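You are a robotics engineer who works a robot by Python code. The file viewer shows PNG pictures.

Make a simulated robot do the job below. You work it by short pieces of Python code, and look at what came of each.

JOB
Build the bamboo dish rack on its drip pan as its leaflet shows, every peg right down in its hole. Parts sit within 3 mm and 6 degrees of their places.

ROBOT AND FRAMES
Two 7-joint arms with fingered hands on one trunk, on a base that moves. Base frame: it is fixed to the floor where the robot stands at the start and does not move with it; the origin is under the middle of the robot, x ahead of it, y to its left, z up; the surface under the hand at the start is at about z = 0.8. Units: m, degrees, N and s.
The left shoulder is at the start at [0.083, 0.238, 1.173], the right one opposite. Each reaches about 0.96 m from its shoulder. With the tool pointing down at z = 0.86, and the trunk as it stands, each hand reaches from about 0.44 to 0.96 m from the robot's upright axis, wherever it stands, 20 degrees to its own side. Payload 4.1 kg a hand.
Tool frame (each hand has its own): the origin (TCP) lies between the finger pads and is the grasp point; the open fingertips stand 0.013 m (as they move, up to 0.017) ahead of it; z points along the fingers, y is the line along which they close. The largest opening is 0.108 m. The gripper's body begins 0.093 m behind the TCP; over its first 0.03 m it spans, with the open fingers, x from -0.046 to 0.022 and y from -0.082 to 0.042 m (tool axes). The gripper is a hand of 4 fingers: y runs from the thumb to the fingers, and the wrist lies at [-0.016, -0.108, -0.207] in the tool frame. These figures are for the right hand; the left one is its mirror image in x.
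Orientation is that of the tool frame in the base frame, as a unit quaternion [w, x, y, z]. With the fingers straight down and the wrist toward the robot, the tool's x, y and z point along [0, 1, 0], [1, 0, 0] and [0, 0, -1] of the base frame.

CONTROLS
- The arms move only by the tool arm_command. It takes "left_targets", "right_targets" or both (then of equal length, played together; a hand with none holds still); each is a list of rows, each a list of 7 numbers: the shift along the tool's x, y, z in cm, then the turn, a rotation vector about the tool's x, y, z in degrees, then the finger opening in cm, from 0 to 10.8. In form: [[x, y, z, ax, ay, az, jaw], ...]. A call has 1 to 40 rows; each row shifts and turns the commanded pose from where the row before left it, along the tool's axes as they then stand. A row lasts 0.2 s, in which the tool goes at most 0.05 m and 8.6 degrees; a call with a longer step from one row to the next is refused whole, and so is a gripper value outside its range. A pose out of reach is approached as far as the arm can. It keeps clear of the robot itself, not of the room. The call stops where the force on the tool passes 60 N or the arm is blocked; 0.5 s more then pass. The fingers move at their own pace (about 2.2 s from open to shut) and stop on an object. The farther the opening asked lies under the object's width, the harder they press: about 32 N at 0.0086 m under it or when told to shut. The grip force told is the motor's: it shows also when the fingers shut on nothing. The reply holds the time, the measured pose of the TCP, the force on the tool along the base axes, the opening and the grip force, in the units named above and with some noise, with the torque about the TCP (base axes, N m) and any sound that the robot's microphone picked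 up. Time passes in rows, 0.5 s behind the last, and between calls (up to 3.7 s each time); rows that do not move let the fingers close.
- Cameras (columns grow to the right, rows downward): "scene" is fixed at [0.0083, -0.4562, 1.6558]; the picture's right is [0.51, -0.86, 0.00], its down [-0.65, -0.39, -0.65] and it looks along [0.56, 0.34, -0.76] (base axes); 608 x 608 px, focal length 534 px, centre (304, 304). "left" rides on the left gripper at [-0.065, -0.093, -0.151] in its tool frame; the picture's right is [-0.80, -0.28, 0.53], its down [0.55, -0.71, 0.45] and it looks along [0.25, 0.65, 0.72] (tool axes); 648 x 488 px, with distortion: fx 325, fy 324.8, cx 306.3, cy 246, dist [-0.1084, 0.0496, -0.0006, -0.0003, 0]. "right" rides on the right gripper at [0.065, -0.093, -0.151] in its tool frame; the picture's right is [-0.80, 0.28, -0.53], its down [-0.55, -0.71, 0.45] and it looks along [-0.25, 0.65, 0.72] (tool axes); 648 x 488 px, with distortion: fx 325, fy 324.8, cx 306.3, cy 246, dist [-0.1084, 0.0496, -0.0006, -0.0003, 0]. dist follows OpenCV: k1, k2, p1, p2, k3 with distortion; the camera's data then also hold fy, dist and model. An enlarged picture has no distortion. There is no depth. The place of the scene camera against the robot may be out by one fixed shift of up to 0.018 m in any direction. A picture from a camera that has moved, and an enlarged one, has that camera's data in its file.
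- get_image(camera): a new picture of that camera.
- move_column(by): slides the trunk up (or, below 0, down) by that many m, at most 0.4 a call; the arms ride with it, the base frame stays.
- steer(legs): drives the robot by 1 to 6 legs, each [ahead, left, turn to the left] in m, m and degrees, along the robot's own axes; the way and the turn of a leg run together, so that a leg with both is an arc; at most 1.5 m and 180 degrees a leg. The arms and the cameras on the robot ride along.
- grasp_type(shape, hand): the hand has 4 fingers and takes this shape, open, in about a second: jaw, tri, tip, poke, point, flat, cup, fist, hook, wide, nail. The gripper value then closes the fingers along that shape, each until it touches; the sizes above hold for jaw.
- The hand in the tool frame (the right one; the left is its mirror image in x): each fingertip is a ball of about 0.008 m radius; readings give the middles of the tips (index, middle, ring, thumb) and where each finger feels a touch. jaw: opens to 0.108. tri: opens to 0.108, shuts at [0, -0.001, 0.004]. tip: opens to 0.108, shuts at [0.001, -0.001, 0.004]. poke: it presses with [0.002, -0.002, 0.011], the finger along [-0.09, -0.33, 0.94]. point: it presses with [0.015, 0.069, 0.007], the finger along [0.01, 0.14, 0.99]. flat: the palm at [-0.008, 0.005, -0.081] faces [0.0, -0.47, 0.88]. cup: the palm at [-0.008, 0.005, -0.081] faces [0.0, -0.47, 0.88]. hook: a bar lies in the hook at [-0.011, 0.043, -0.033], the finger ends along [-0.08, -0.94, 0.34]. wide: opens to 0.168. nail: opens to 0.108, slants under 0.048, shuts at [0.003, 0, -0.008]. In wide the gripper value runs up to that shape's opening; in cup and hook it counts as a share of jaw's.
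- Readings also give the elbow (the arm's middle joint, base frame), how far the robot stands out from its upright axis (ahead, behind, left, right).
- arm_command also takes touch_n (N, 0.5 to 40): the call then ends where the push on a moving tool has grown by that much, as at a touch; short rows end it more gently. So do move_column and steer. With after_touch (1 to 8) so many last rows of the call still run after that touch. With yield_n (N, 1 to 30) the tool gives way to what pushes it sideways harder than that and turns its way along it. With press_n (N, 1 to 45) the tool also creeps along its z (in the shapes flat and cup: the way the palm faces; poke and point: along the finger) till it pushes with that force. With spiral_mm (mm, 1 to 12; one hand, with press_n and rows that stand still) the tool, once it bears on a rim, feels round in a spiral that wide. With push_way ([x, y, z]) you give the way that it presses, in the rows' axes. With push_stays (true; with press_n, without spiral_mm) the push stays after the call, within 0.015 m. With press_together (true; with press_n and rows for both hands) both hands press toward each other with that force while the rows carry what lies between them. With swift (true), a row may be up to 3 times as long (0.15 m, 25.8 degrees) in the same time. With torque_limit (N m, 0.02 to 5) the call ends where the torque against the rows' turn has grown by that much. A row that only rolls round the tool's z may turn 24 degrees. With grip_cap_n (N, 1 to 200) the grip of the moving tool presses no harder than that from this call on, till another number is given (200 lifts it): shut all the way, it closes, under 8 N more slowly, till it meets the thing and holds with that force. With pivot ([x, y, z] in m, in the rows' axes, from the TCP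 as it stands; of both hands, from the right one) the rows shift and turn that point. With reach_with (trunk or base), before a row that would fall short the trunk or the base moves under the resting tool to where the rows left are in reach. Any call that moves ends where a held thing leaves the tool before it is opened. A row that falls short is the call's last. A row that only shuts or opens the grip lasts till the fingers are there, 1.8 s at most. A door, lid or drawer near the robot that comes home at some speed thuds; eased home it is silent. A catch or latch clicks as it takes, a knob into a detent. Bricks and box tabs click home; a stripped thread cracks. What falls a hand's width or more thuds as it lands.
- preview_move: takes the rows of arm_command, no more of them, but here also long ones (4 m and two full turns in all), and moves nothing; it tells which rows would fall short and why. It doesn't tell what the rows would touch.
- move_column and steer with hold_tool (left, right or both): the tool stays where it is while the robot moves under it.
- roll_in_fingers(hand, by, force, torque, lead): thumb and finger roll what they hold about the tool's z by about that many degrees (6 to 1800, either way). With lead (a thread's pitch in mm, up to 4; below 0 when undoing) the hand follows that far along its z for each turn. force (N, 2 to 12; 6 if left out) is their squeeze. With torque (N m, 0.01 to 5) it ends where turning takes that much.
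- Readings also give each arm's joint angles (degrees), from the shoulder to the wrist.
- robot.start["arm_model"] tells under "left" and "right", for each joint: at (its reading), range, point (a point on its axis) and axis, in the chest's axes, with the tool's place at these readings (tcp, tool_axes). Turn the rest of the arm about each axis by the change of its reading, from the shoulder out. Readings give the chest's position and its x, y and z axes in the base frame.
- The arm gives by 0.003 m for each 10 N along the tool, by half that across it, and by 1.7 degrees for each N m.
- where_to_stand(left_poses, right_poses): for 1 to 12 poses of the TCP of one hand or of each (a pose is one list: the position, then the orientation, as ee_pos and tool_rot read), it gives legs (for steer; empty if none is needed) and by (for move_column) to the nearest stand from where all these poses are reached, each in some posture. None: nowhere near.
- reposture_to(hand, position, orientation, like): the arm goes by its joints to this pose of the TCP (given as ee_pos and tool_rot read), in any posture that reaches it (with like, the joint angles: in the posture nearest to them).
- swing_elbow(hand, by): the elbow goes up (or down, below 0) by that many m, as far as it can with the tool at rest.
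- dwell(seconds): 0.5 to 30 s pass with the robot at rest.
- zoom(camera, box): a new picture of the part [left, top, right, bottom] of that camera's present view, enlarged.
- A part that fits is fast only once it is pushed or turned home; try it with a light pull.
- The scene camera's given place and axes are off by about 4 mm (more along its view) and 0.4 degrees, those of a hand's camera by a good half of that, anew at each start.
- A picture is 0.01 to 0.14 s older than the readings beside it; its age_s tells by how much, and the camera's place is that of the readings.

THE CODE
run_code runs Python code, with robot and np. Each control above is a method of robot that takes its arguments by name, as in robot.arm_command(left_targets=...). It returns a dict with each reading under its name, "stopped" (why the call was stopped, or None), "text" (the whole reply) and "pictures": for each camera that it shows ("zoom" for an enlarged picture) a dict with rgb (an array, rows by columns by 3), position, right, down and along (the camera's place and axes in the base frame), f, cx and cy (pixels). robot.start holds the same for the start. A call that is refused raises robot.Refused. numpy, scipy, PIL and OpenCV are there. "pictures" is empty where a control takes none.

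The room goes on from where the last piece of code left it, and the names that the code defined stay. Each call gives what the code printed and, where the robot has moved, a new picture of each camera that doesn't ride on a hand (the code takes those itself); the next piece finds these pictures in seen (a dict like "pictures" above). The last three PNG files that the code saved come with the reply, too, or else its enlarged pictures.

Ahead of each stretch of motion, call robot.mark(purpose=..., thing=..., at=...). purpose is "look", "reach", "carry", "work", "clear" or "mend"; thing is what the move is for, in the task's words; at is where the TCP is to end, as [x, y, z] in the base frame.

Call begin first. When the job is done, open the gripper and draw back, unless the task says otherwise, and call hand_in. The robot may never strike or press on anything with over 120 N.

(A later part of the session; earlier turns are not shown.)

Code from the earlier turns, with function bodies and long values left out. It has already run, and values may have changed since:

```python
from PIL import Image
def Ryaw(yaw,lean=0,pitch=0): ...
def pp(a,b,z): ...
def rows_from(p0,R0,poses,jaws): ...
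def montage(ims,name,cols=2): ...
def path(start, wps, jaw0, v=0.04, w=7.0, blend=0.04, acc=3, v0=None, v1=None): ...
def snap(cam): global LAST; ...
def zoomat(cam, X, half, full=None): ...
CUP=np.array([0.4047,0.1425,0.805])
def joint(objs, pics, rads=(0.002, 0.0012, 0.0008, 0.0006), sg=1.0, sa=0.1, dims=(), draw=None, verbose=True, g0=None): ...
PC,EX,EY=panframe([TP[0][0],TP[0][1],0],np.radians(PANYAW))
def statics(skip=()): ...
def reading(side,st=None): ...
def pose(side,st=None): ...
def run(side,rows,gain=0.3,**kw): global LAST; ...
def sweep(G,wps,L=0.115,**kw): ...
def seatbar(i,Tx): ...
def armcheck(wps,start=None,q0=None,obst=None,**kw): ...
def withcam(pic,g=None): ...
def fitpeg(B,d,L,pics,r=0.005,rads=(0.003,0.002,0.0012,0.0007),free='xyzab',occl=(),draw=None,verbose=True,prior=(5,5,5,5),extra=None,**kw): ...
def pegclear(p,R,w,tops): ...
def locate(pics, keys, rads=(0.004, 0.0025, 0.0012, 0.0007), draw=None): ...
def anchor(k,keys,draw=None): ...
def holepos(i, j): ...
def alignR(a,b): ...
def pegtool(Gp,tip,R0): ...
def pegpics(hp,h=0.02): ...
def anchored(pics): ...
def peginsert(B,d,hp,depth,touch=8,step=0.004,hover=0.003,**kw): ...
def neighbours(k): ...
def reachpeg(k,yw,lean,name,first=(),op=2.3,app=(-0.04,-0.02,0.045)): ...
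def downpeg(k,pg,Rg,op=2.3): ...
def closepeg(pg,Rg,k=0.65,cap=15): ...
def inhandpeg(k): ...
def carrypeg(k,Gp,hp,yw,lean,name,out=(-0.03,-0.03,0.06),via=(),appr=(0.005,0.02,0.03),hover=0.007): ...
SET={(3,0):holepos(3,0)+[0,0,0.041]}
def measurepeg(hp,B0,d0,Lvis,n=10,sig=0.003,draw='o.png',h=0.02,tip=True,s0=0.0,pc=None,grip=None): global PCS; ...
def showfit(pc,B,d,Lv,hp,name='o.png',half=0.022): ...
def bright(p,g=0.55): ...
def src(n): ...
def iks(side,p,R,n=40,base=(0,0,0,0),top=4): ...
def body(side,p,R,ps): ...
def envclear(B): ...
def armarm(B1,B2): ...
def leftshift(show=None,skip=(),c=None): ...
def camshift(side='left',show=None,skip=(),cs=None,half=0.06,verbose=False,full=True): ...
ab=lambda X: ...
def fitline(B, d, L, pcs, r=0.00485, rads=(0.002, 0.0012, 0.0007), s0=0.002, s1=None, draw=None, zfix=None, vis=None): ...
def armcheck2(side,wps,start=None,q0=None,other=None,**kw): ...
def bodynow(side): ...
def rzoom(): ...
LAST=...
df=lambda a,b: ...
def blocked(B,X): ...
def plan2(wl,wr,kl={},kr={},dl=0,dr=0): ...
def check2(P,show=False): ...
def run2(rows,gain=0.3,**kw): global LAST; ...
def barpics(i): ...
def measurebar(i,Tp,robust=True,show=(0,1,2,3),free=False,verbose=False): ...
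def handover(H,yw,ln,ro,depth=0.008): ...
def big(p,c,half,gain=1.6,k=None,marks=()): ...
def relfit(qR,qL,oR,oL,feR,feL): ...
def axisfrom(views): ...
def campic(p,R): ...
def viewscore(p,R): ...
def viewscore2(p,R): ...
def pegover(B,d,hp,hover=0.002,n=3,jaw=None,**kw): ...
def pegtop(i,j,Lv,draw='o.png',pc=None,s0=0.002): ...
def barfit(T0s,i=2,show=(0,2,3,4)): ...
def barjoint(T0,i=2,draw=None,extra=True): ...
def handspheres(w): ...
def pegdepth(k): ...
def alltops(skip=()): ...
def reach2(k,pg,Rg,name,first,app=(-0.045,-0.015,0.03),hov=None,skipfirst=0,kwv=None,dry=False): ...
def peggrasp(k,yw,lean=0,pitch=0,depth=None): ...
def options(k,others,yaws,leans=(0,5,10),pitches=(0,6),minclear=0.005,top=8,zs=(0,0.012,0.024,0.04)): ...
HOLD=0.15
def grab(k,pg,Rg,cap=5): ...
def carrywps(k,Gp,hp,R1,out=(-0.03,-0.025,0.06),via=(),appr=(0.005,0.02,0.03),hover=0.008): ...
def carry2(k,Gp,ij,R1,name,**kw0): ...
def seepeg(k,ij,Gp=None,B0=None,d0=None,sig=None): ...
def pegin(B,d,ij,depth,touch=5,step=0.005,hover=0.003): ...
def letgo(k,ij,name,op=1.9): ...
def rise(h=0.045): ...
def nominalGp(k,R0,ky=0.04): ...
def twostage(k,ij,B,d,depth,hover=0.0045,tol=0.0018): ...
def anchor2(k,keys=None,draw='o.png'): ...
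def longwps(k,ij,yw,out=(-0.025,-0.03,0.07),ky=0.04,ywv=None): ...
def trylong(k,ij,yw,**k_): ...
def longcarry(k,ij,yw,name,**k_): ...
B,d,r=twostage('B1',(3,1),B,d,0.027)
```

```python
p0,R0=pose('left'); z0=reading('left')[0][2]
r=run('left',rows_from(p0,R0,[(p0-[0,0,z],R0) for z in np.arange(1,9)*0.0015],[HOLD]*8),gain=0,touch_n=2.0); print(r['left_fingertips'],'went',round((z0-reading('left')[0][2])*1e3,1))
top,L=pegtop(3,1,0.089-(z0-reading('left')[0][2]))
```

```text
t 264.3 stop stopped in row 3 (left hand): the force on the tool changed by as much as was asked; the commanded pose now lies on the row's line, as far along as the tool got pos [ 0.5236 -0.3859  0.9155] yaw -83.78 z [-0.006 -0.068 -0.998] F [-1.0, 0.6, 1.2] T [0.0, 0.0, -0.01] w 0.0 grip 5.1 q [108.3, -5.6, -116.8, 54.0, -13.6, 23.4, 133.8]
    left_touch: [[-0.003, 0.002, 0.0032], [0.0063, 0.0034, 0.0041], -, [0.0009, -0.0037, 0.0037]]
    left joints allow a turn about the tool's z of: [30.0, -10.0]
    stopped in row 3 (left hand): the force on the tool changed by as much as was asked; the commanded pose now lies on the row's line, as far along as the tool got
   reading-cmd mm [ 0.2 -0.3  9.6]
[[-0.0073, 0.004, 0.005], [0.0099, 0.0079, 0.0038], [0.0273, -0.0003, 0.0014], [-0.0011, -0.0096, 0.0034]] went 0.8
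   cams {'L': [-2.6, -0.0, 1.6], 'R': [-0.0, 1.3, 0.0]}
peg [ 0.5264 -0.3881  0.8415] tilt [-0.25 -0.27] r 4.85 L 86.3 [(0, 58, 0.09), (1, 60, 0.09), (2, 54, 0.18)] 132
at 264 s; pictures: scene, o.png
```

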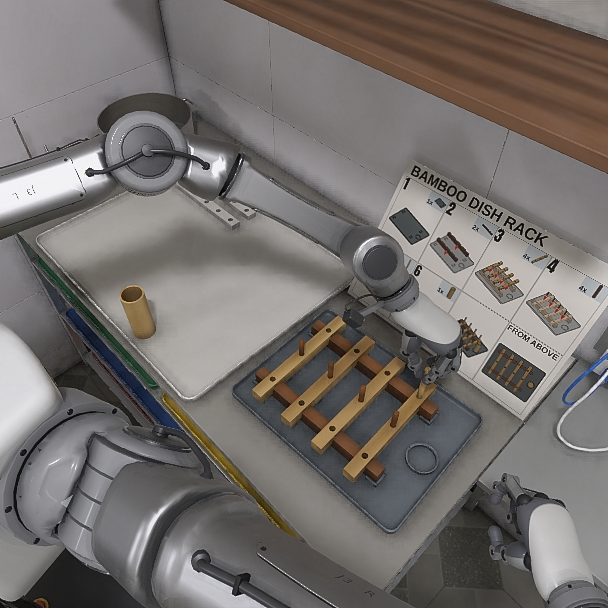

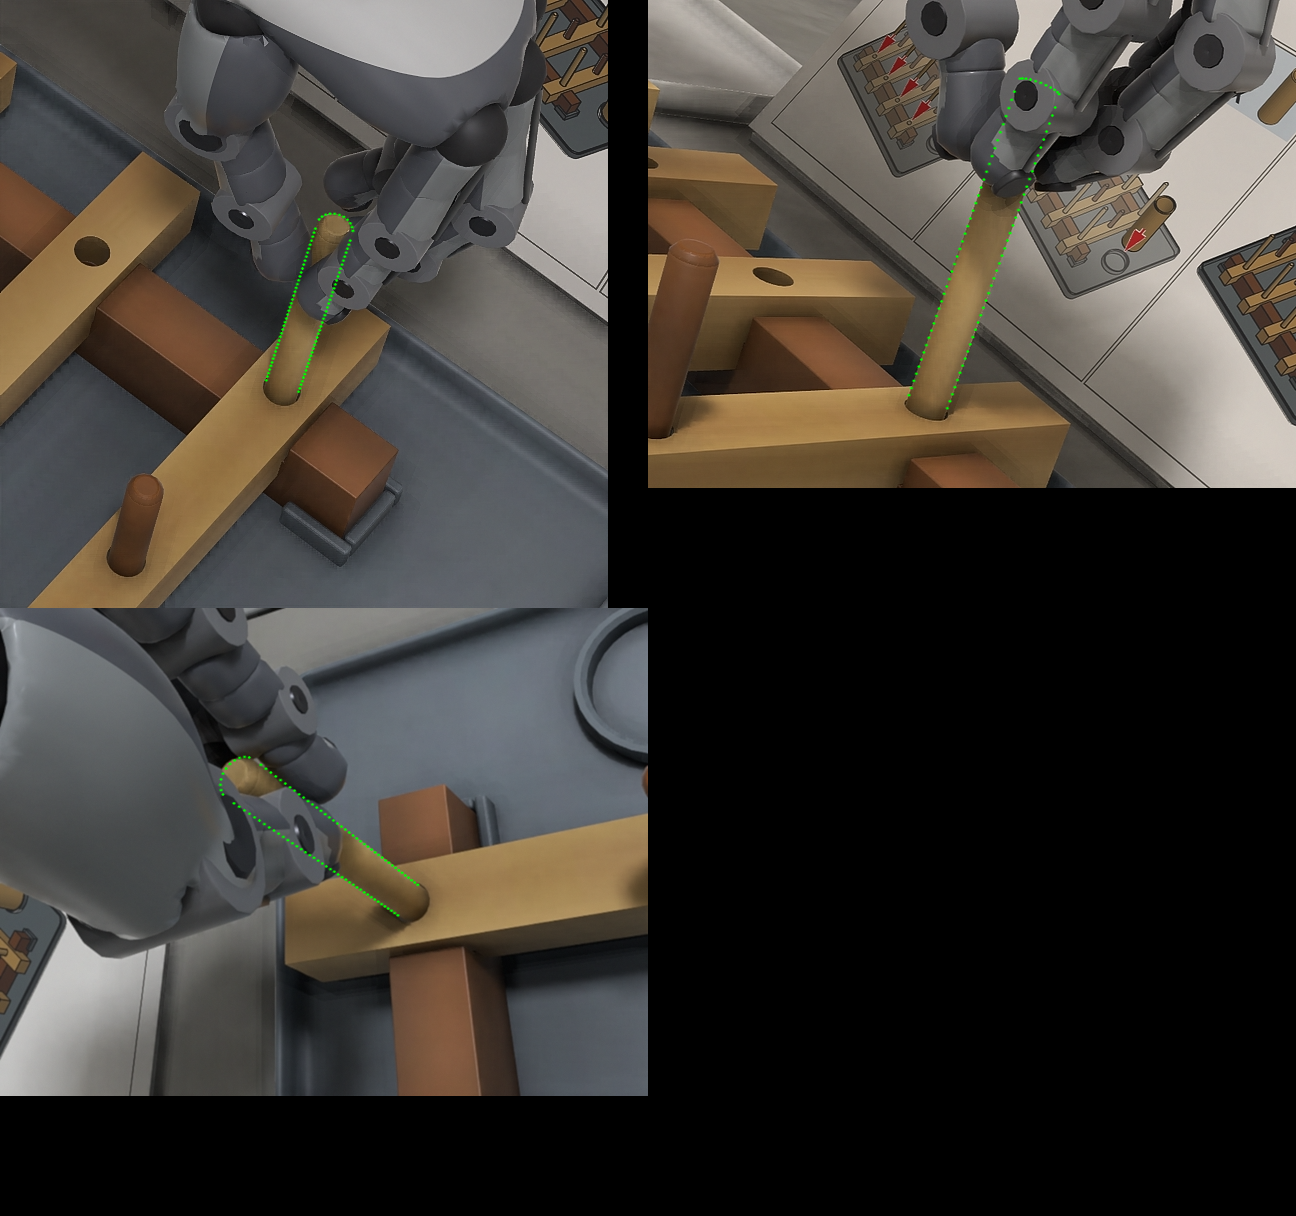

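```python
def letgo(k,ij,name,op=1.9):
    t=[x for x in (LAST.get('left_touch') or []) if x is not None]; assert len(t)>=3 and max(t[0][1],t[1][1])<0.0085
    robot.mark(purpose='clear',thing=name,at=(pose('left')[0]+[0,0,0.04]).tolist())
    r=run('left',[[0,0,0,0,0,0,op]],gain=0); assert not r.get('left_touch')
    top,L=pegtop(*ij,0.0865,draw='o2.png'); SET[ij]=top; return L
L=letgo('B1',(3,1),'first long light peg'); assert L<0.088
def nextpeg(k,yw,name,ln=0,app=(-0.035,-0.035,0.02),h=0.055,keys=None):
    pg,Rg=peggrasp(k,yw,ln); reach2(k,pg,Rg,name,rise(h),app=app,skipfirst=2,kwv=dict(v=0.04,w=6.5,blend=[0.022,0.045])); anchor2(k,keys); return pg,Rg
pg,Rg=nextpeg('B2',-52,'second long light peg')
```

```text
t 265.6 stop None pos [ 0.5239 -0.3856  0.915 ] yaw -83.78 z [-0.006 -0.068 -0.998] F [-0.6, -0.3, 0.0] T [-0.02, -0.03, 0.01] w 0.0183 grip 0.1 q [108.2, -5.6, -116.8, 54.0, -13.6, 23.4, 133.7]
    left_mean force: [-0.12, 0.03, 0.38]
    right_mean force: [0.2, -0.12, 0.06]
    left joints allow a turn about the tool's z of: [30.0, -10.0]
   reading-cmd mm [ 0.3  0.3 -0.5]
   cams {'L': [-2.7, 0.1, 1.6], 'R': [-0.1, 1.2, 0.0]}
peg [ 0.5264 -0.388   0.8415] tilt [ 0.37 -0.17] r 4.85 L 86.2 [(0, 93, 0.18), (1, 88, 0.3), (2, 79, 0.09)] 151
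clear [  3.   7.  30.  38.  65.  99. 119. 120. 131. 146. 166. 191. 220. 220. 182. 144. 107.  71.  40.  21.  12.  11.]
22 rows; joint margin 17 end q [  87.   46. -110.   46.  -24.   46.  118.] {'cup': 0.24, 'rod': 0.205, 'pot': 0.175, 'shelf': 0.095}
t 270.7 stop None pos [0.8137 0.218  0.9408] yaw -52.19 z [-0.003  0.008 -1.   ] F [-0.1, -0.2, -0.3] T [0.01, 0.0, -0.01] w 0.0173 grip 0.1 q [91.2, 46.4, -119.3, 48.9, -14.7, 43.4, 114.4]
    left joints allow a turn about the tool's z of: [20.0, -40.0]
   reading-cmd mm [ 0.3 -2.3  2.4]
   rows 22 err mm [ 0.08 -0.69  0.72] deg [ 0.13  0.04 -0.06]
camera shift mm [ 0.73 -1.04 -0.41] n 531 med 0.14
true - read [1.3 1.1 2.3] true - est [ 1.5 -0.5  4. ]
at 271 s; pictures: scene, o2.png, o.png
```

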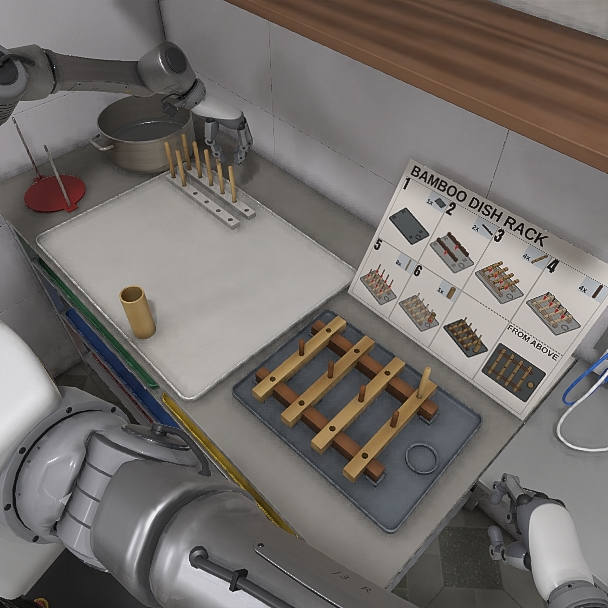

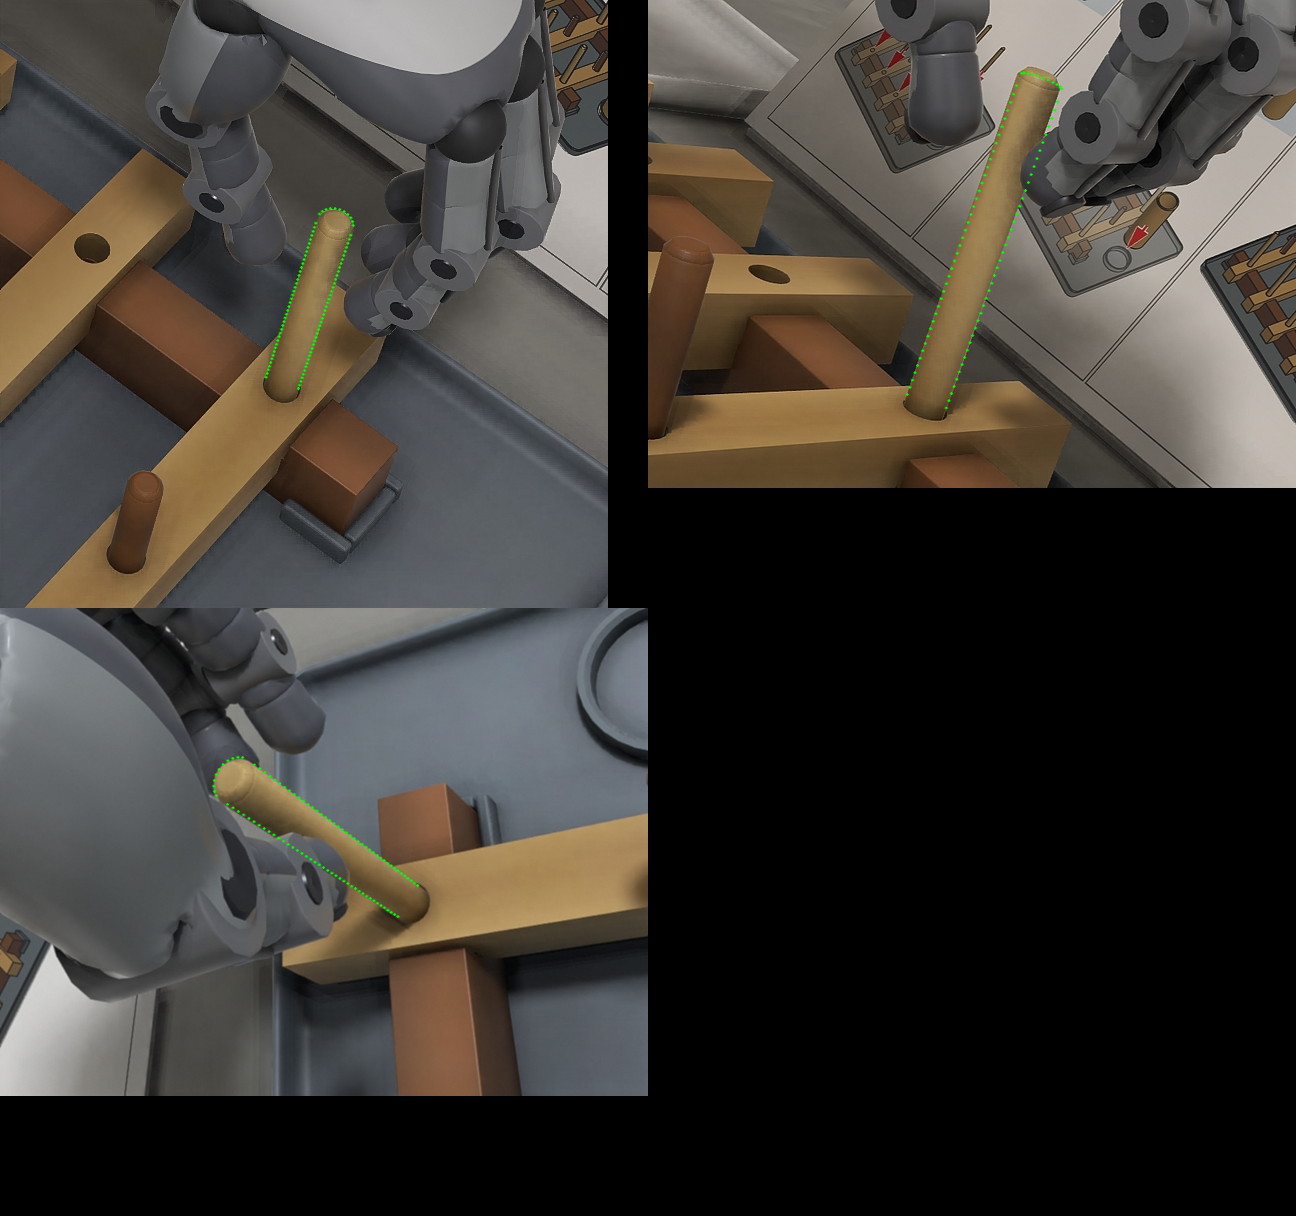

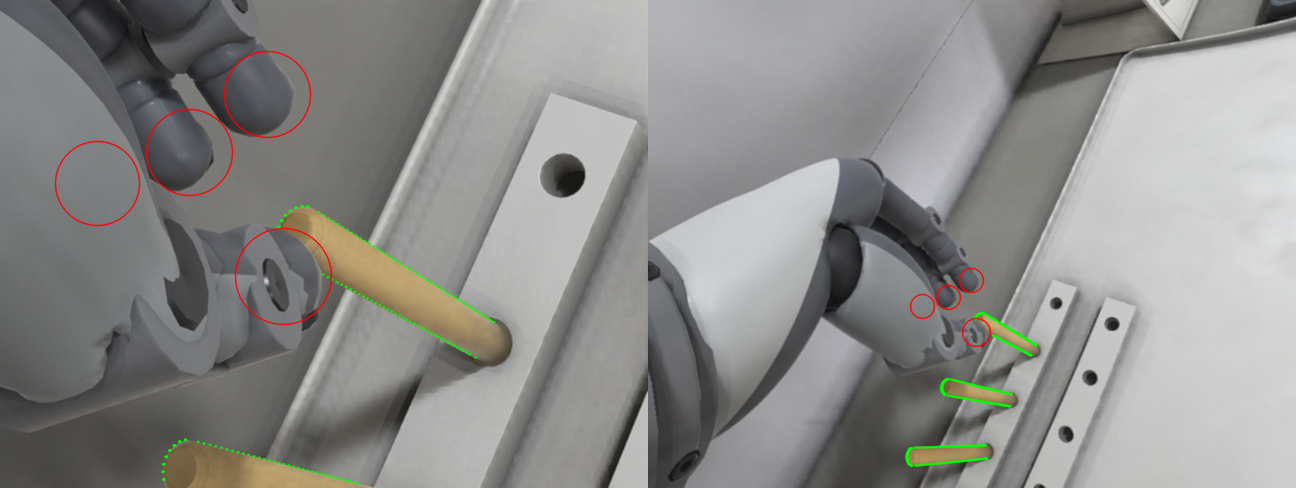

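```python
r=grab('B2',pg,Rg)
for yw in (-105,-97,-90): trylong('B2',(3,-1),yw,ky=0.055)
```

```text
t 273.3 stop None pos [0.8121 0.2214 0.9076] yaw -52.08 z [ 0.005  0.004 -1.   ] F [-0.4, -0.2, -0.4] T [-0.01, 0.03, -0.03] w 0.0016 grip 4.8 q [87.7, 46.0, -117.9, 48.9, -14.5, 40.9, 112.1]
    left_mean force: [0.16, 0.01, -0.41]
    left_touch: [[-0.003, 0.0036, 0.0045], [0.0045, 0.003, 0.0043], -, [-0.0015, -0.0043, 0.0032]]
    right_mean force: [0.08, -0.07, -0.44]
    left joints allow a turn about the tool's z of: [20.0, -40.0]
   reading-cmd mm [-1.3  1.1 -1.8]
[[-0.008, 0.0059, 0.0042], [0.0098, 0.0065, 0.0037], [0.0267, 0.003, 0.001], [-0.0009, -0.0097, 0.0035]]
(3, -1) -105 {'ky': 0.055} every row is in reach
24 rows; joint margin 24 end q [ 114.    1. -107.   78.  -22.   22.  129.] {'cup': 0.147, 'shelf': 0.074}
(3, -1) -97 {'ky': 0.055} every row is in reach
24 rows; joint margin 24 end q [ 120.    1. -112.   83.  -14.   13.  132.] {'cup': 0.146, 'shelf': 0.075}
(3, -1) -90 {'ky': 0.055} every row is in reach
24 rows; joint margin 24 end q [ 125.    1. -116.   87.   -5.    6.  133.] {'cup': 0.144, 'shelf': 0.075}
at 273 s; pictures: scene, o.png
```

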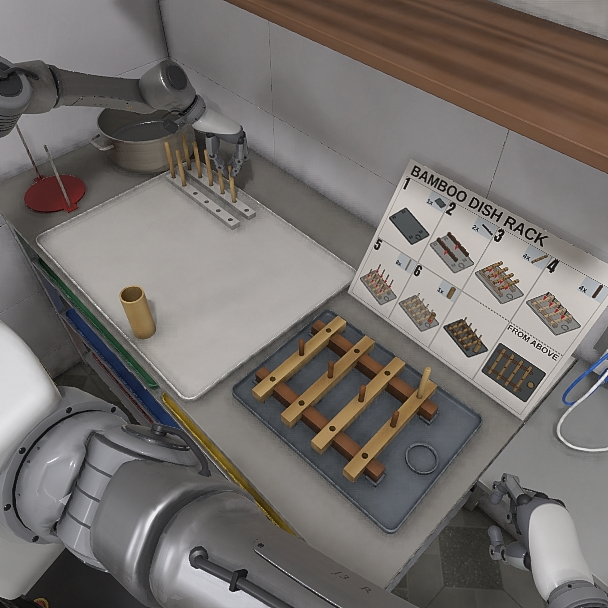

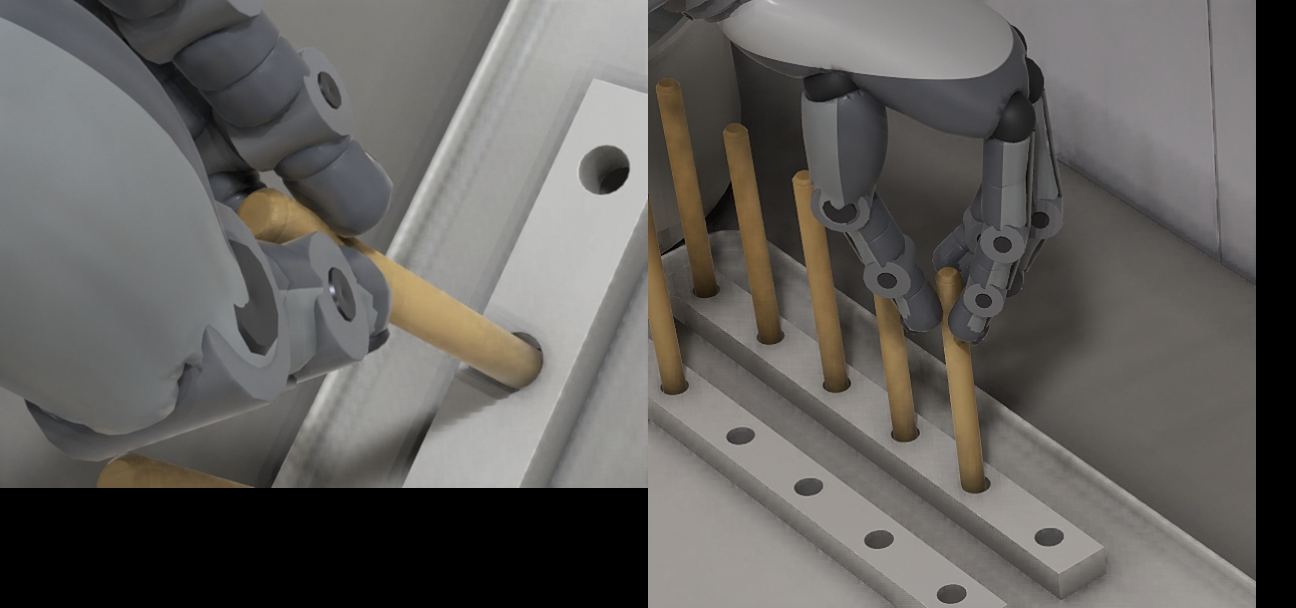

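```python
B,d=longcarry('B2',(3,-1),-98,'second long light peg, to the near hole of the fourth crossbar',ky=0.055)
```

```text
clear 0.0229 0.0317
t 278.6 stop None pos [ 0.3789 -0.3559  0.9514] yaw -97.81 z [-0.005 -0.048 -0.999] F [-1.2, -0.3, -0.2] T [-0.06, -0.03, 0.01] w 0.0006 grip 5.0 q [118.2, 1.6, -110.8, 82.1, -22.1, 14.3, 137.8]
    left_touch: [[-0.0028, 0.0038, 0.0043], [0.0042, 0.0033, 0.004], -, [-0.0011, -0.0035, 0.0024]]
    left joints allow a turn about the tool's z of: [60.0, 0.0]
   reading-cmd mm [-1.1  0.5 -4.1]
   rows 24 err mm [-0.32  0.15 -1.23] deg [ 0.11 -0.04  0.06]
[[-0.008, 0.0059, 0.0042], [0.0098, 0.0065, 0.0037], [0.0267, 0.003, 0.001], [-0.0009, -0.0097, 0.0035]]
   cams {'L': [-0.0, 1.4, 1.4], 'R': [0.1, 1.0, -0.6]}
peg [ 0.38   -0.3616  0.8493] tilt [0.41 2.17] r 4.85 L 70.0 [(0, 75, 0.18), (1, 74, 0.21), (2, 77, 0.09)] 160
   tip - hole mm (a,b,z) [ 1.08 -4.71  7.77] tilt (a,b) [-0.05  2.21] sup 6.93
   in tool [  1.7   0.5 102.3] [ 0.003  0.01  -1.   ]
at 279 s; pictures: scene, o.png
```

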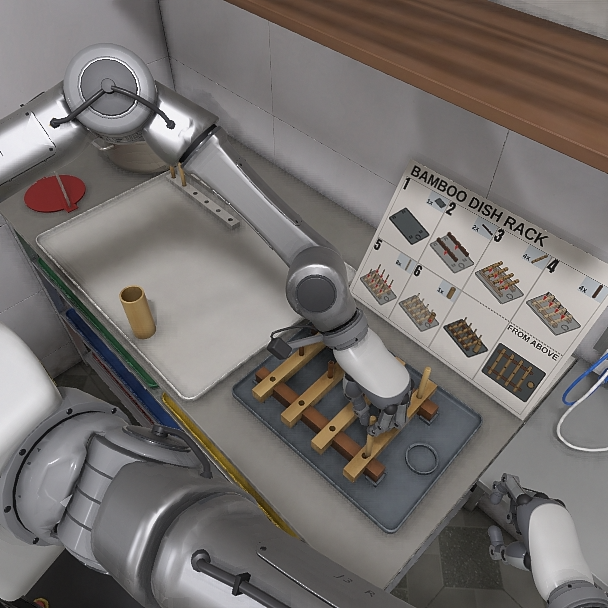

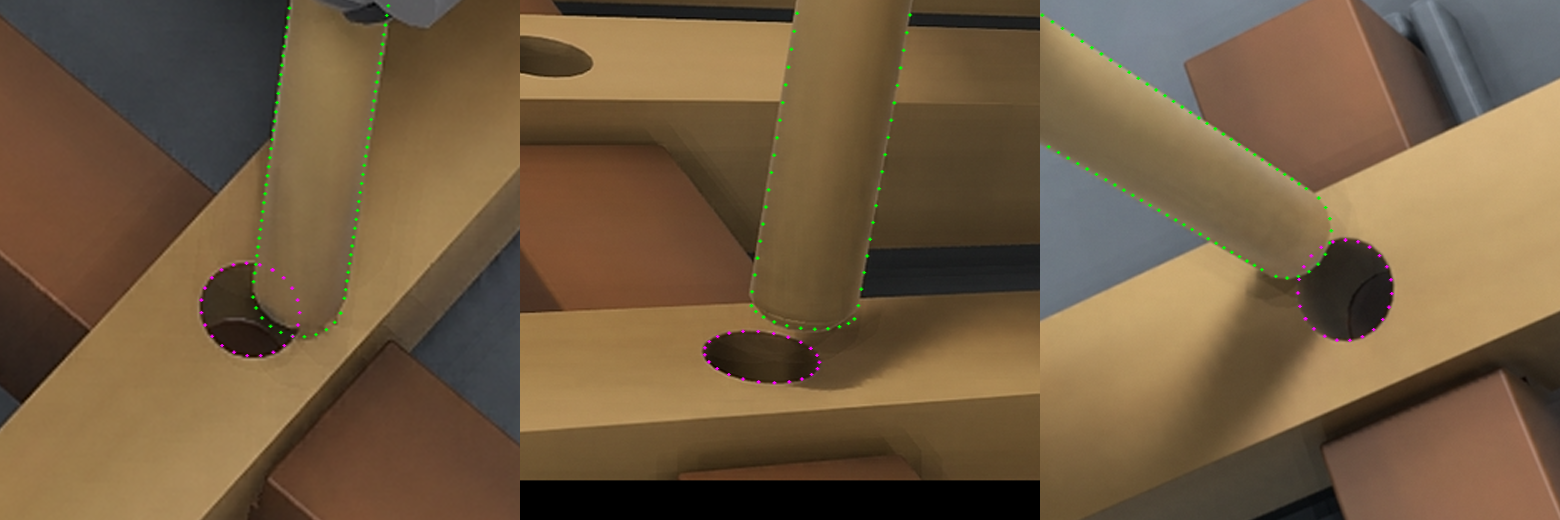

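```python
r=pegin(B,d,(3,-1),0.0298,touch=3.5)
montage(pegpics(holepos(3,-1),0.04)[:3],'o.png',cols=3)
```

```text
t 280.9 stop None pos [ 0.3769 -0.3545  0.9154] yaw -98.03 z [ 0.001 -0.018 -1.   ] F [0.0, -0.1, 2.3] T [-0.04, 0.0, -0.02] w 0.0017 grip 4.6 q [116.4, -1.4, -113.4, 80.3, -21.9, 13.4, 137.1]
    left_touch: [[-0.0024, 0.0033, 0.0044], [0.005, 0.0023, 0.0046], -, [-0.001, -0.0043, 0.0029]]
    left joints allow a turn about the tool's z of: [60.0, 0.0]
   reading-cmd mm [-1.9  0.9 -1.4]
[[-0.0089, 0.0062, 0.0037], [0.0098, 0.0065, 0.0037], [0.0267, 0.003, 0.001], [-0.0009, -0.0097, 0.0035]]
   tip depth by reading mm 28.2
at 281 s; pictures: scene, o.png
```

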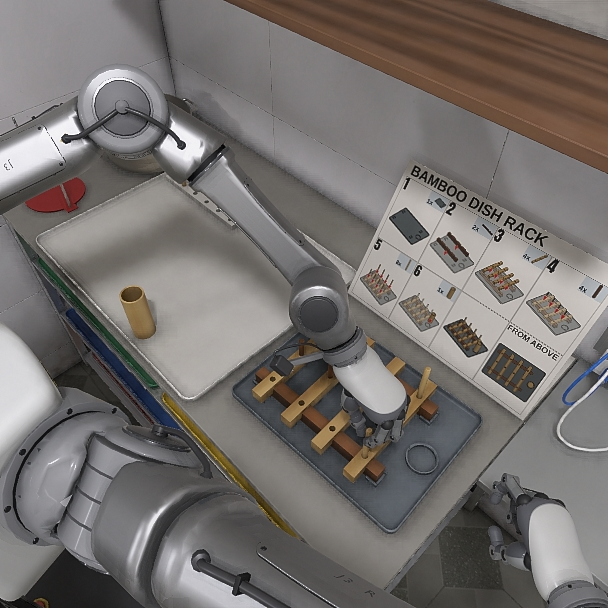

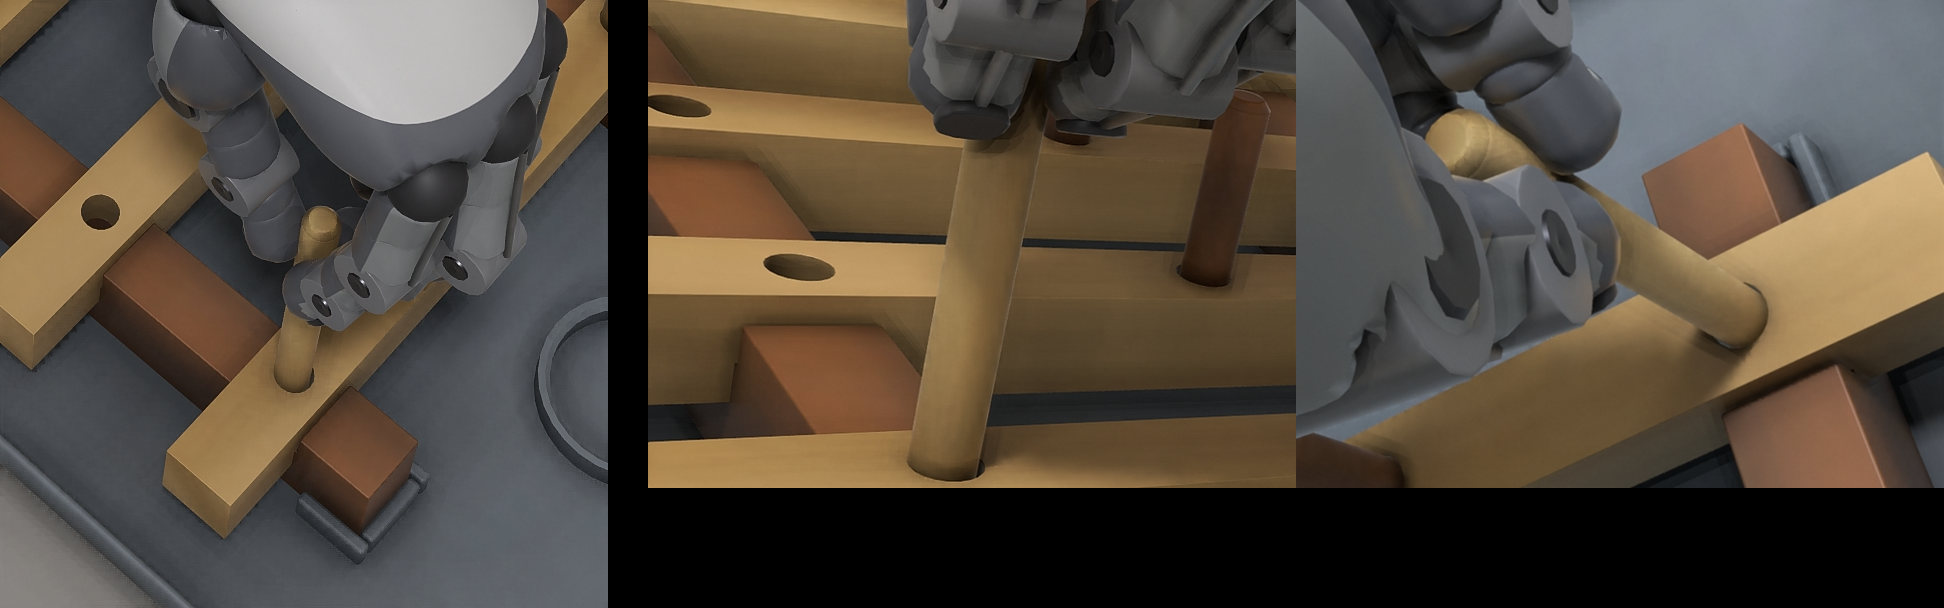

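```python
L=letgo('B2',(3,-1),'second long light peg'); assert L<0.088
pg,Rg=nextpeg('B3',-46,'third long light peg')
```

```text
t 282.2 stop None pos [ 0.3774 -0.3534  0.914 ] yaw -98.03 z [ 0.001 -0.016 -1.   ] F [-1.3, 1.0, 0.5] T [0.03, 0.0, -0.02] w 0.0194 grip 0.0 q [116.4, -1.4, -113.5, 80.3, -21.9, 13.4, 137.1]
    left_mean force: [0.04, 0.0, 1.05]
    right_mean force: [-0.12, -0.04, 0.04]
    left joints allow a turn about the tool's z of: [60.0, 0.0]
   reading-cmd mm [-1.4  2.  -2.8]
   cams {'L': [-0.5, 0.4, 0.6], 'R': [0.2, 1.0, -0.6]}
peg [ 0.3796 -0.3566  0.8415] tilt [-0.39  0.28] r 4.85 L 88.0 [(0, 87, 0.15), (1, 53, 0.16), (2, 87, 0.13)] 156
clear [  5.   8.  28.  37.  66.  79.  73.  73.  73.  81. 103. 132. 166. 201. 238. 222. 182. 144. 105.  69.  38.  21.  11.  11.]
24 rows; joint margin 22 end q [  86.   48. -111.   42.  -23.   46.  119.] {'cup': 0.206, 'rod': 0.194, 'pot': 0.132, 'shelf': 0.096}
t 287.4 stop None pos [0.8238 0.2666 0.9363] yaw -45.95 z [-0.003 -0.003 -1.   ] F [-1.0, 0.6, 0.1] T [-0.02, 0.01, 0.01] w 0.0181 grip 0.1 q [89.5, 48.5, -120.2, 46.5, -13.0, 42.9, 115.4]
    left joints allow a turn about the tool's z of: [20.0, -40.0]
   reading-cmd mm [-1.2  2.  -2.1]
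   rows 24 err mm [-0.35  0.59 -0.63] deg [-0.06  0.05  0.01]
camera shift mm [ 1.87 -1.56 -0.4 ] n 575 med 0.15
true - read [0.2 0.  1.6] true - est [-0.6  1.4  0.2]
at 287 s; pictures: scene, o2.png, o.png
```

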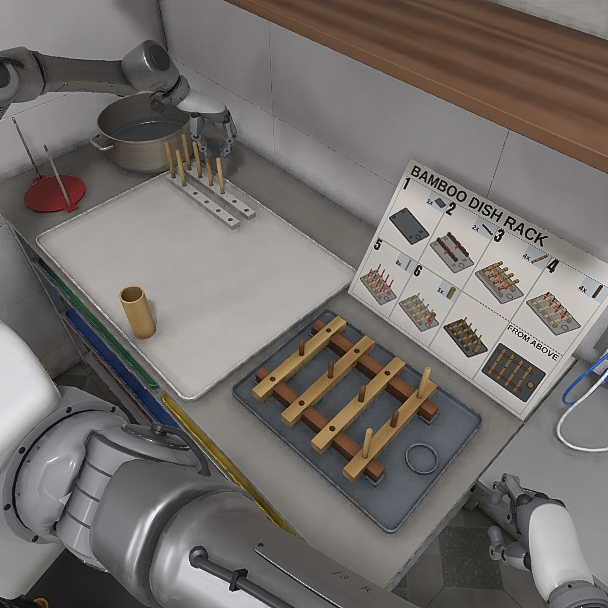

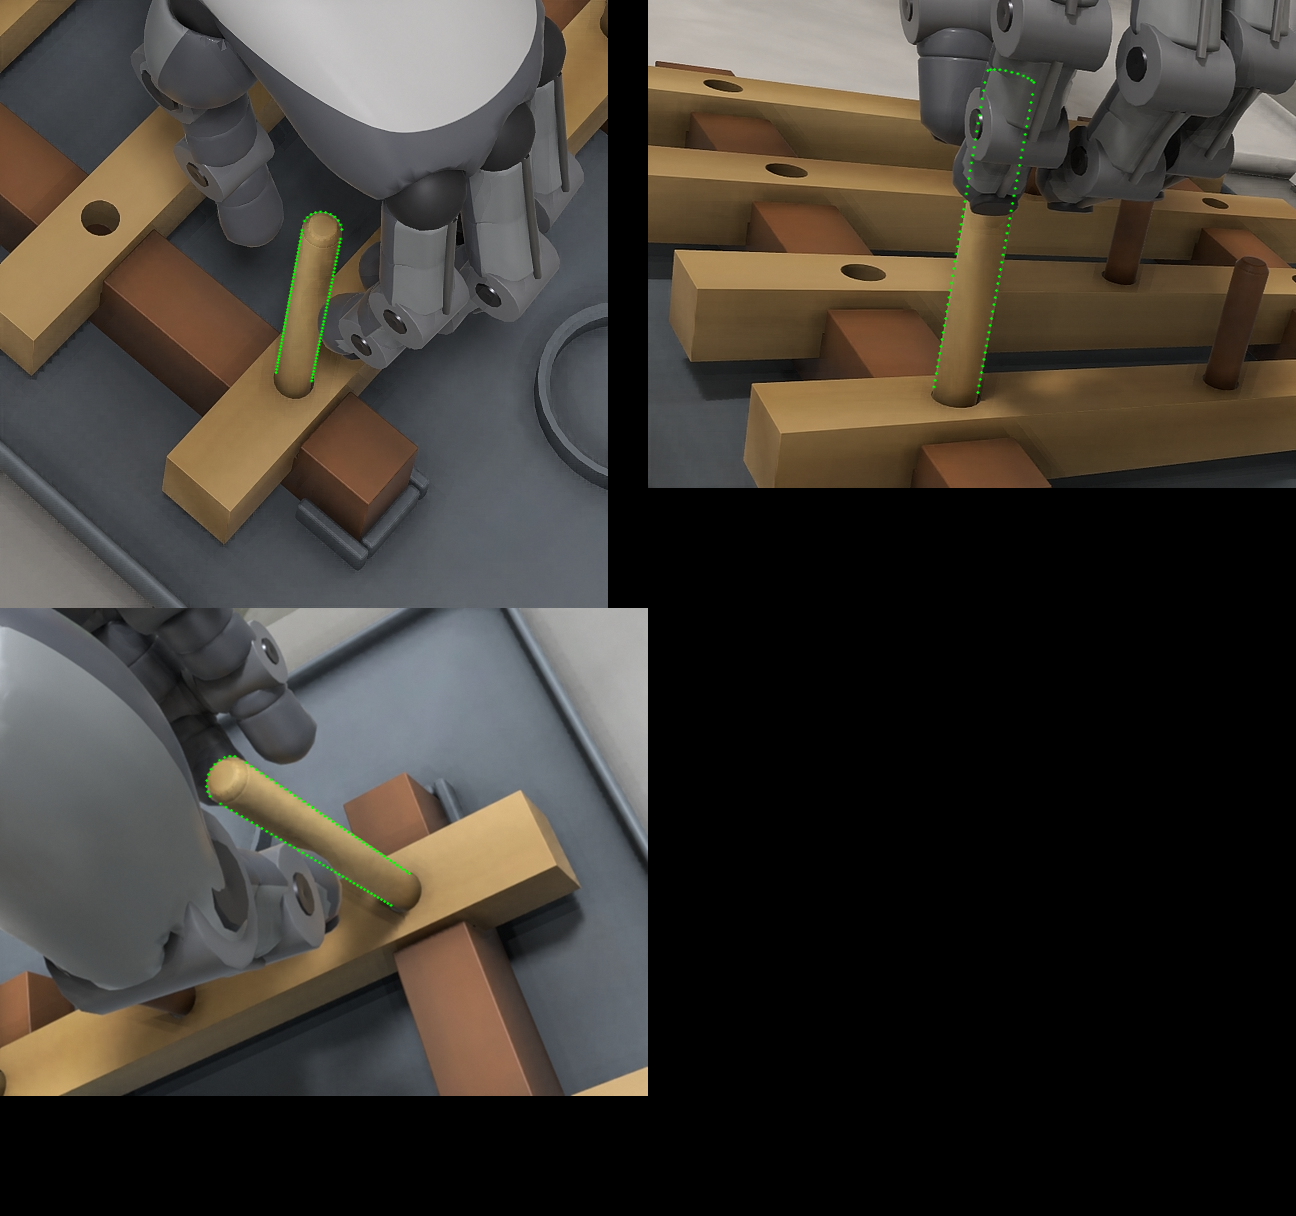

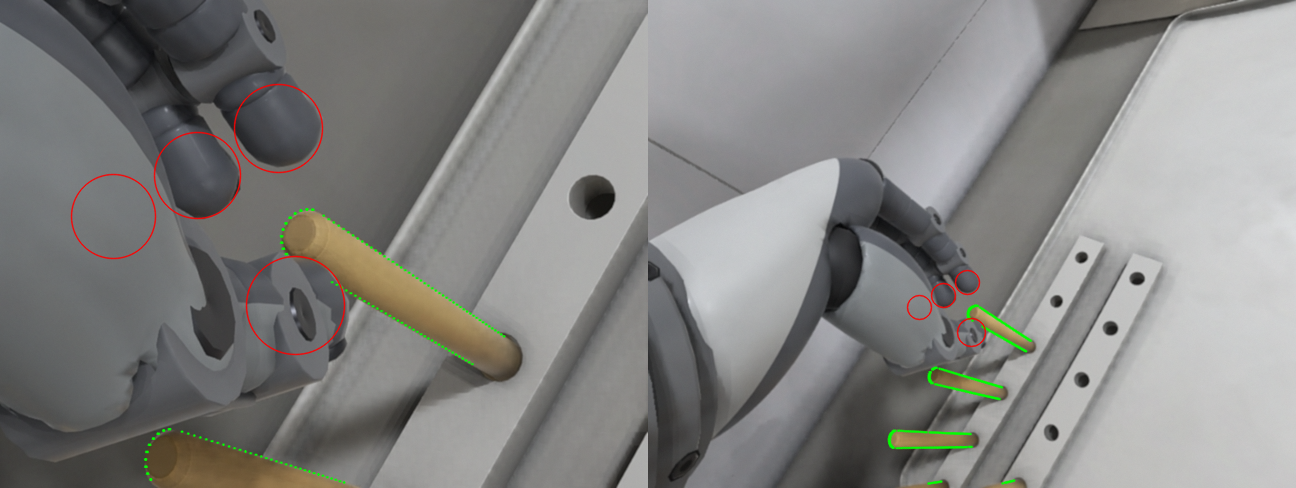

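```python
def heights(keys=None,draw=None):
    r_=snap('right'); ims=[]
    Tj,gp,_=joint(statics(),[zoomat('right',pp(-0.06,-0.05,0.83),0.09,r_),zoomat('right',pp(0.07,-0.06,0.83),0.09,r_),zoomat('right',pp(0,0.06,0.83),0.13,r_)],rads=(0.002,0.0012,0.0007),verbose=False,sg=1.2,sa=0.12)
    for ij in keys or sorted(SET):
        Lv=0.041 if ij[1]==0 else 0.087; hp=holepos(*ij); c=hp+[0,0,Lv/2]; h=0.012+Lv*0.5
        pc=[withcam(zoomat('scene',c,h)),withcam(zoomat('right',c,h,r_),gp['R'])]; print(ij,end=' ')
        top,L=pegtop(*ij,Lv,draw='t.png' if draw else None,pc=pc); SET[ij]=top
        if draw: ims.append(np.array(Image.open('t.png'))[:608:2,::2,:3])
    if draw: montage(ims,draw)
heights(draw='o.png')
```

```text
(0, 0) peg [ 0.4978 -0.1665  0.8415] tilt [-0.17 -0.12] r 4.85 L 41.4 [(0, 49, 0.06), (1, 49, 0.04)] 85
(1, 0) peg [ 0.4832 -0.2352  0.8415] tilt [ 0.29 -0.06] r 4.85 L 41.2 [(0, 49, 0.11), (1, 49, 0.15)] 68
(2, 0) peg [ 0.4683 -0.3047  0.8415] tilt [-0.69 -0.53] r 4.85 L 42.0 [(0, 49, 0.06), (1, 49, 0.06)] 79
(3, -1) peg [ 0.3795 -0.3565  0.8415] tilt [-0.08 -0.01] r 4.85 L 86.6 [(0, 94, 0.14), (1, 93, 0.1)] 126
(3, 0) peg [ 0.4532 -0.3725  0.8415] tilt [-0.65 -0.39] r 4.85 L 41.5 [(0, 49, 0.1), (1, 46, 0.08)] 76
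(3, 1) peg [ 0.5269 -0.3878  0.8415] tilt [-0.44 -0.18] r 4.85 L 86.8 [(0, 95, 0.13), (1, 95, 0.08)] 147
at 287 s; pictures: t.png, o.png
```

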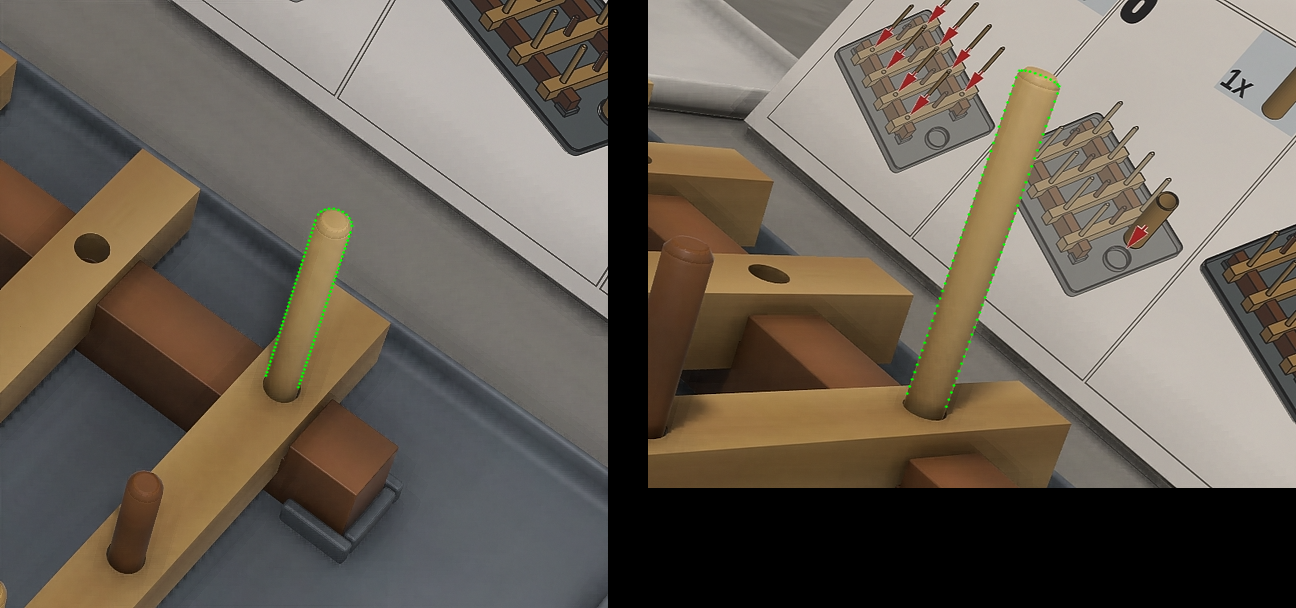

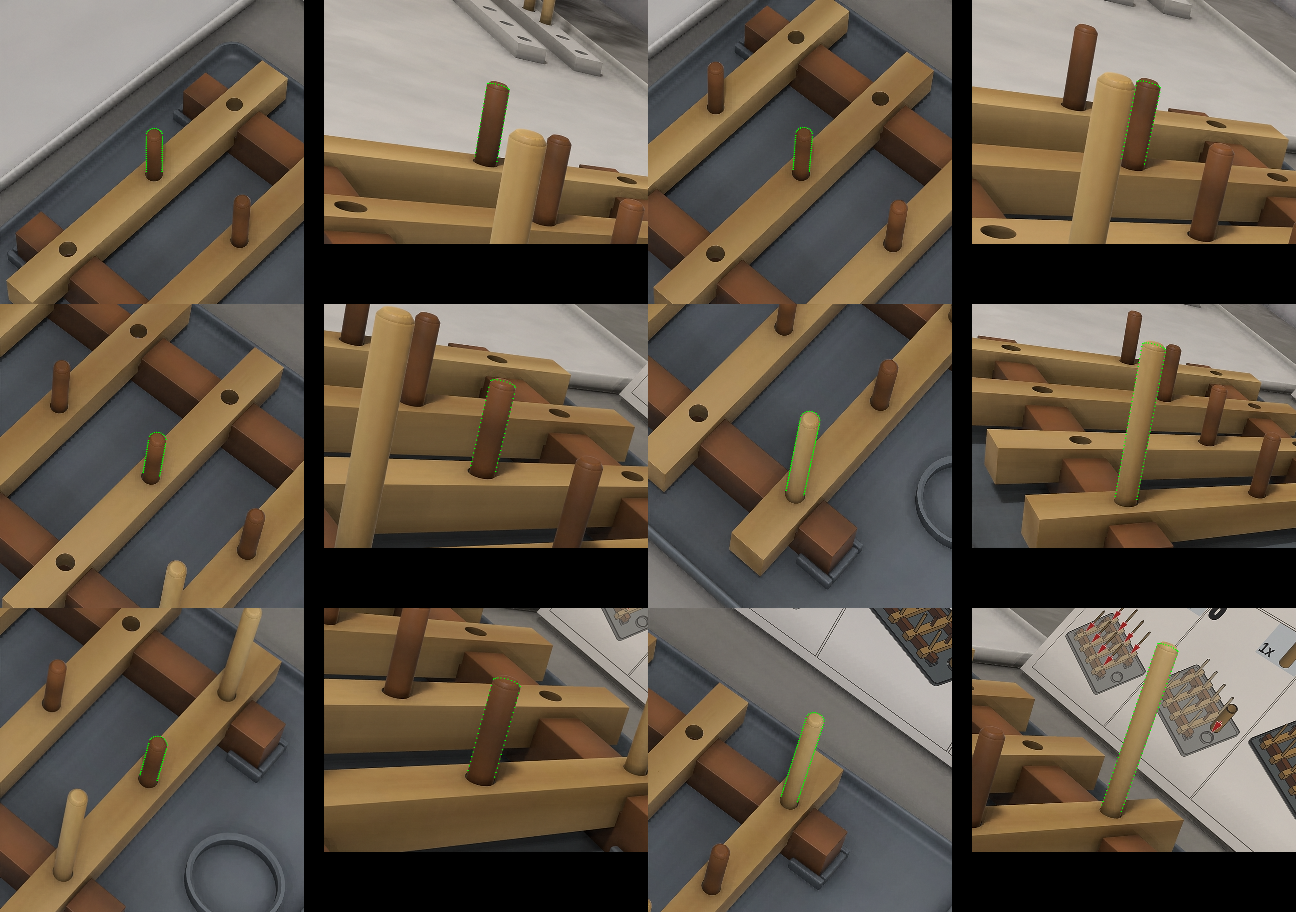

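```python
def okgrip(r):
    t=r.get('left_touch') or []; return len(t)==4 and all(t[i] is not None for i in (0,1,3)) and r['left_finger_force']>2.5 and max(t[0][1],t[1][1])<0.0085
def pickyaw(k,ij,yaws,**k_):
    for yw in yaws:
        R=Ryaw(yw); p=holepos(*ij)+[0,0,0.0765]; cl=min(pegclear(p+[0,0,z],R,0.02,list(SET.values())) for z in (0,0.015,0.03)); print('neighbour clearance',round(cl,3))
        if cl>0.01 and trylong(k,ij,yw,**k_): return yw
    raise RuntimeError('no yaw')
r=grab('B3',pg,Rg); assert okgrip(r)
yw=pickyaw('B3',(2,1),(-80,-88,-96),ky=0.035)
B,d=longcarry('B3',(2,1),yw,'third long light peg, to the far hole of the third crossbar',ky=0.035)
```

```text
t 289.9 stop None pos [0.8258 0.2647 0.9073] yaw -45.95 z [-0.001 -0.003 -1.   ] F [-0.6, 0.0, 0.1] T [0.0, -0.02, 0.0] w 0.0023 grip 3.9 q [86.6, 46.7, -119.3, 44.4, -12.3, 41.8, 113.8]
    left_mean force: [-0.25, -0.28, 0.05]
    left_touch: [[-0.0032, 0.0033, 0.0034], [0.0063, 0.0044, 0.0038], -, [0.0009, -0.0028, 0.0028]]
    right_mean force: [0.19, 0.09, -0.19]
    left joints allow a turn about the tool's z of: [20.0, -40.0]
   reading-cmd mm [ 0.8  0.1 -2.1]
[[-0.0093, 0.0052, 0.0041], [0.0096, 0.009, 0.0047], [0.0273, 0.0015, -0.001], [-0.0009, -0.0106, 0.0033]]
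neighbour clearance 0.025
(2, 1) -80 {'ky': 0.035} every row is in reach
21 rows; joint margin 28 end q [ 114.    5. -119.   67.  -14.   21.  138.] {'cup': 0.236, 'shelf': 0.073}
clear 0.0203 0.0337
t 294.6 stop None pos [ 0.5414 -0.3207  0.9535] yaw -80.02 z [ 0.009 -0.033 -0.999] F [0.4, -0.3, -0.9] T [-0.02, -0.02, 0.0] w 0.0014 grip 5.1 q [114.3, 5.0, -118.4, 68.0, -15.9, 19.7, 139.2]
    left_touch: [[-0.0027, 0.0027, 0.0032], [0.0049, 0.0047, 0.0042], -, [0.0011, -0.0038, 0.0034]]
    left joints allow a turn about the tool's z of: [50.0, -10.0]
   reading-cmd mm [ 0.3 -1.6 -2. ]
   rows 21 err mm [ 0.1  -0.49 -0.59] deg [ 0.02 -0.05 -0.  ]
[[-0.0093, 0.0052, 0.0041], [0.0093, 0.0087, 0.0038], [0.027, 0.0017, 0.0003], [-0.0013, -0.0084, 0.0027]]
   cams {'L': [-1.3, -0.3, 1.3], 'R': [0.3, 1.2, -0.3]}
peg [ 0.5445 -0.3228  0.8511] tilt [-0.08 -0.63] r 4.85 L 70.0 [(0, 77, 0.18), (1, 77, 0.13), (2, 77, 0.12)] 163
   tip - hole mm (a,b,z) [ 3.69 -1.76  9.59] tilt (a,b) [ 0.05 -0.64] sup 7.07
   in tool [  2.4  -0.9 102.4] [-0.     0.045 -0.999]
at 295 s; pictures: scene, o.png
```

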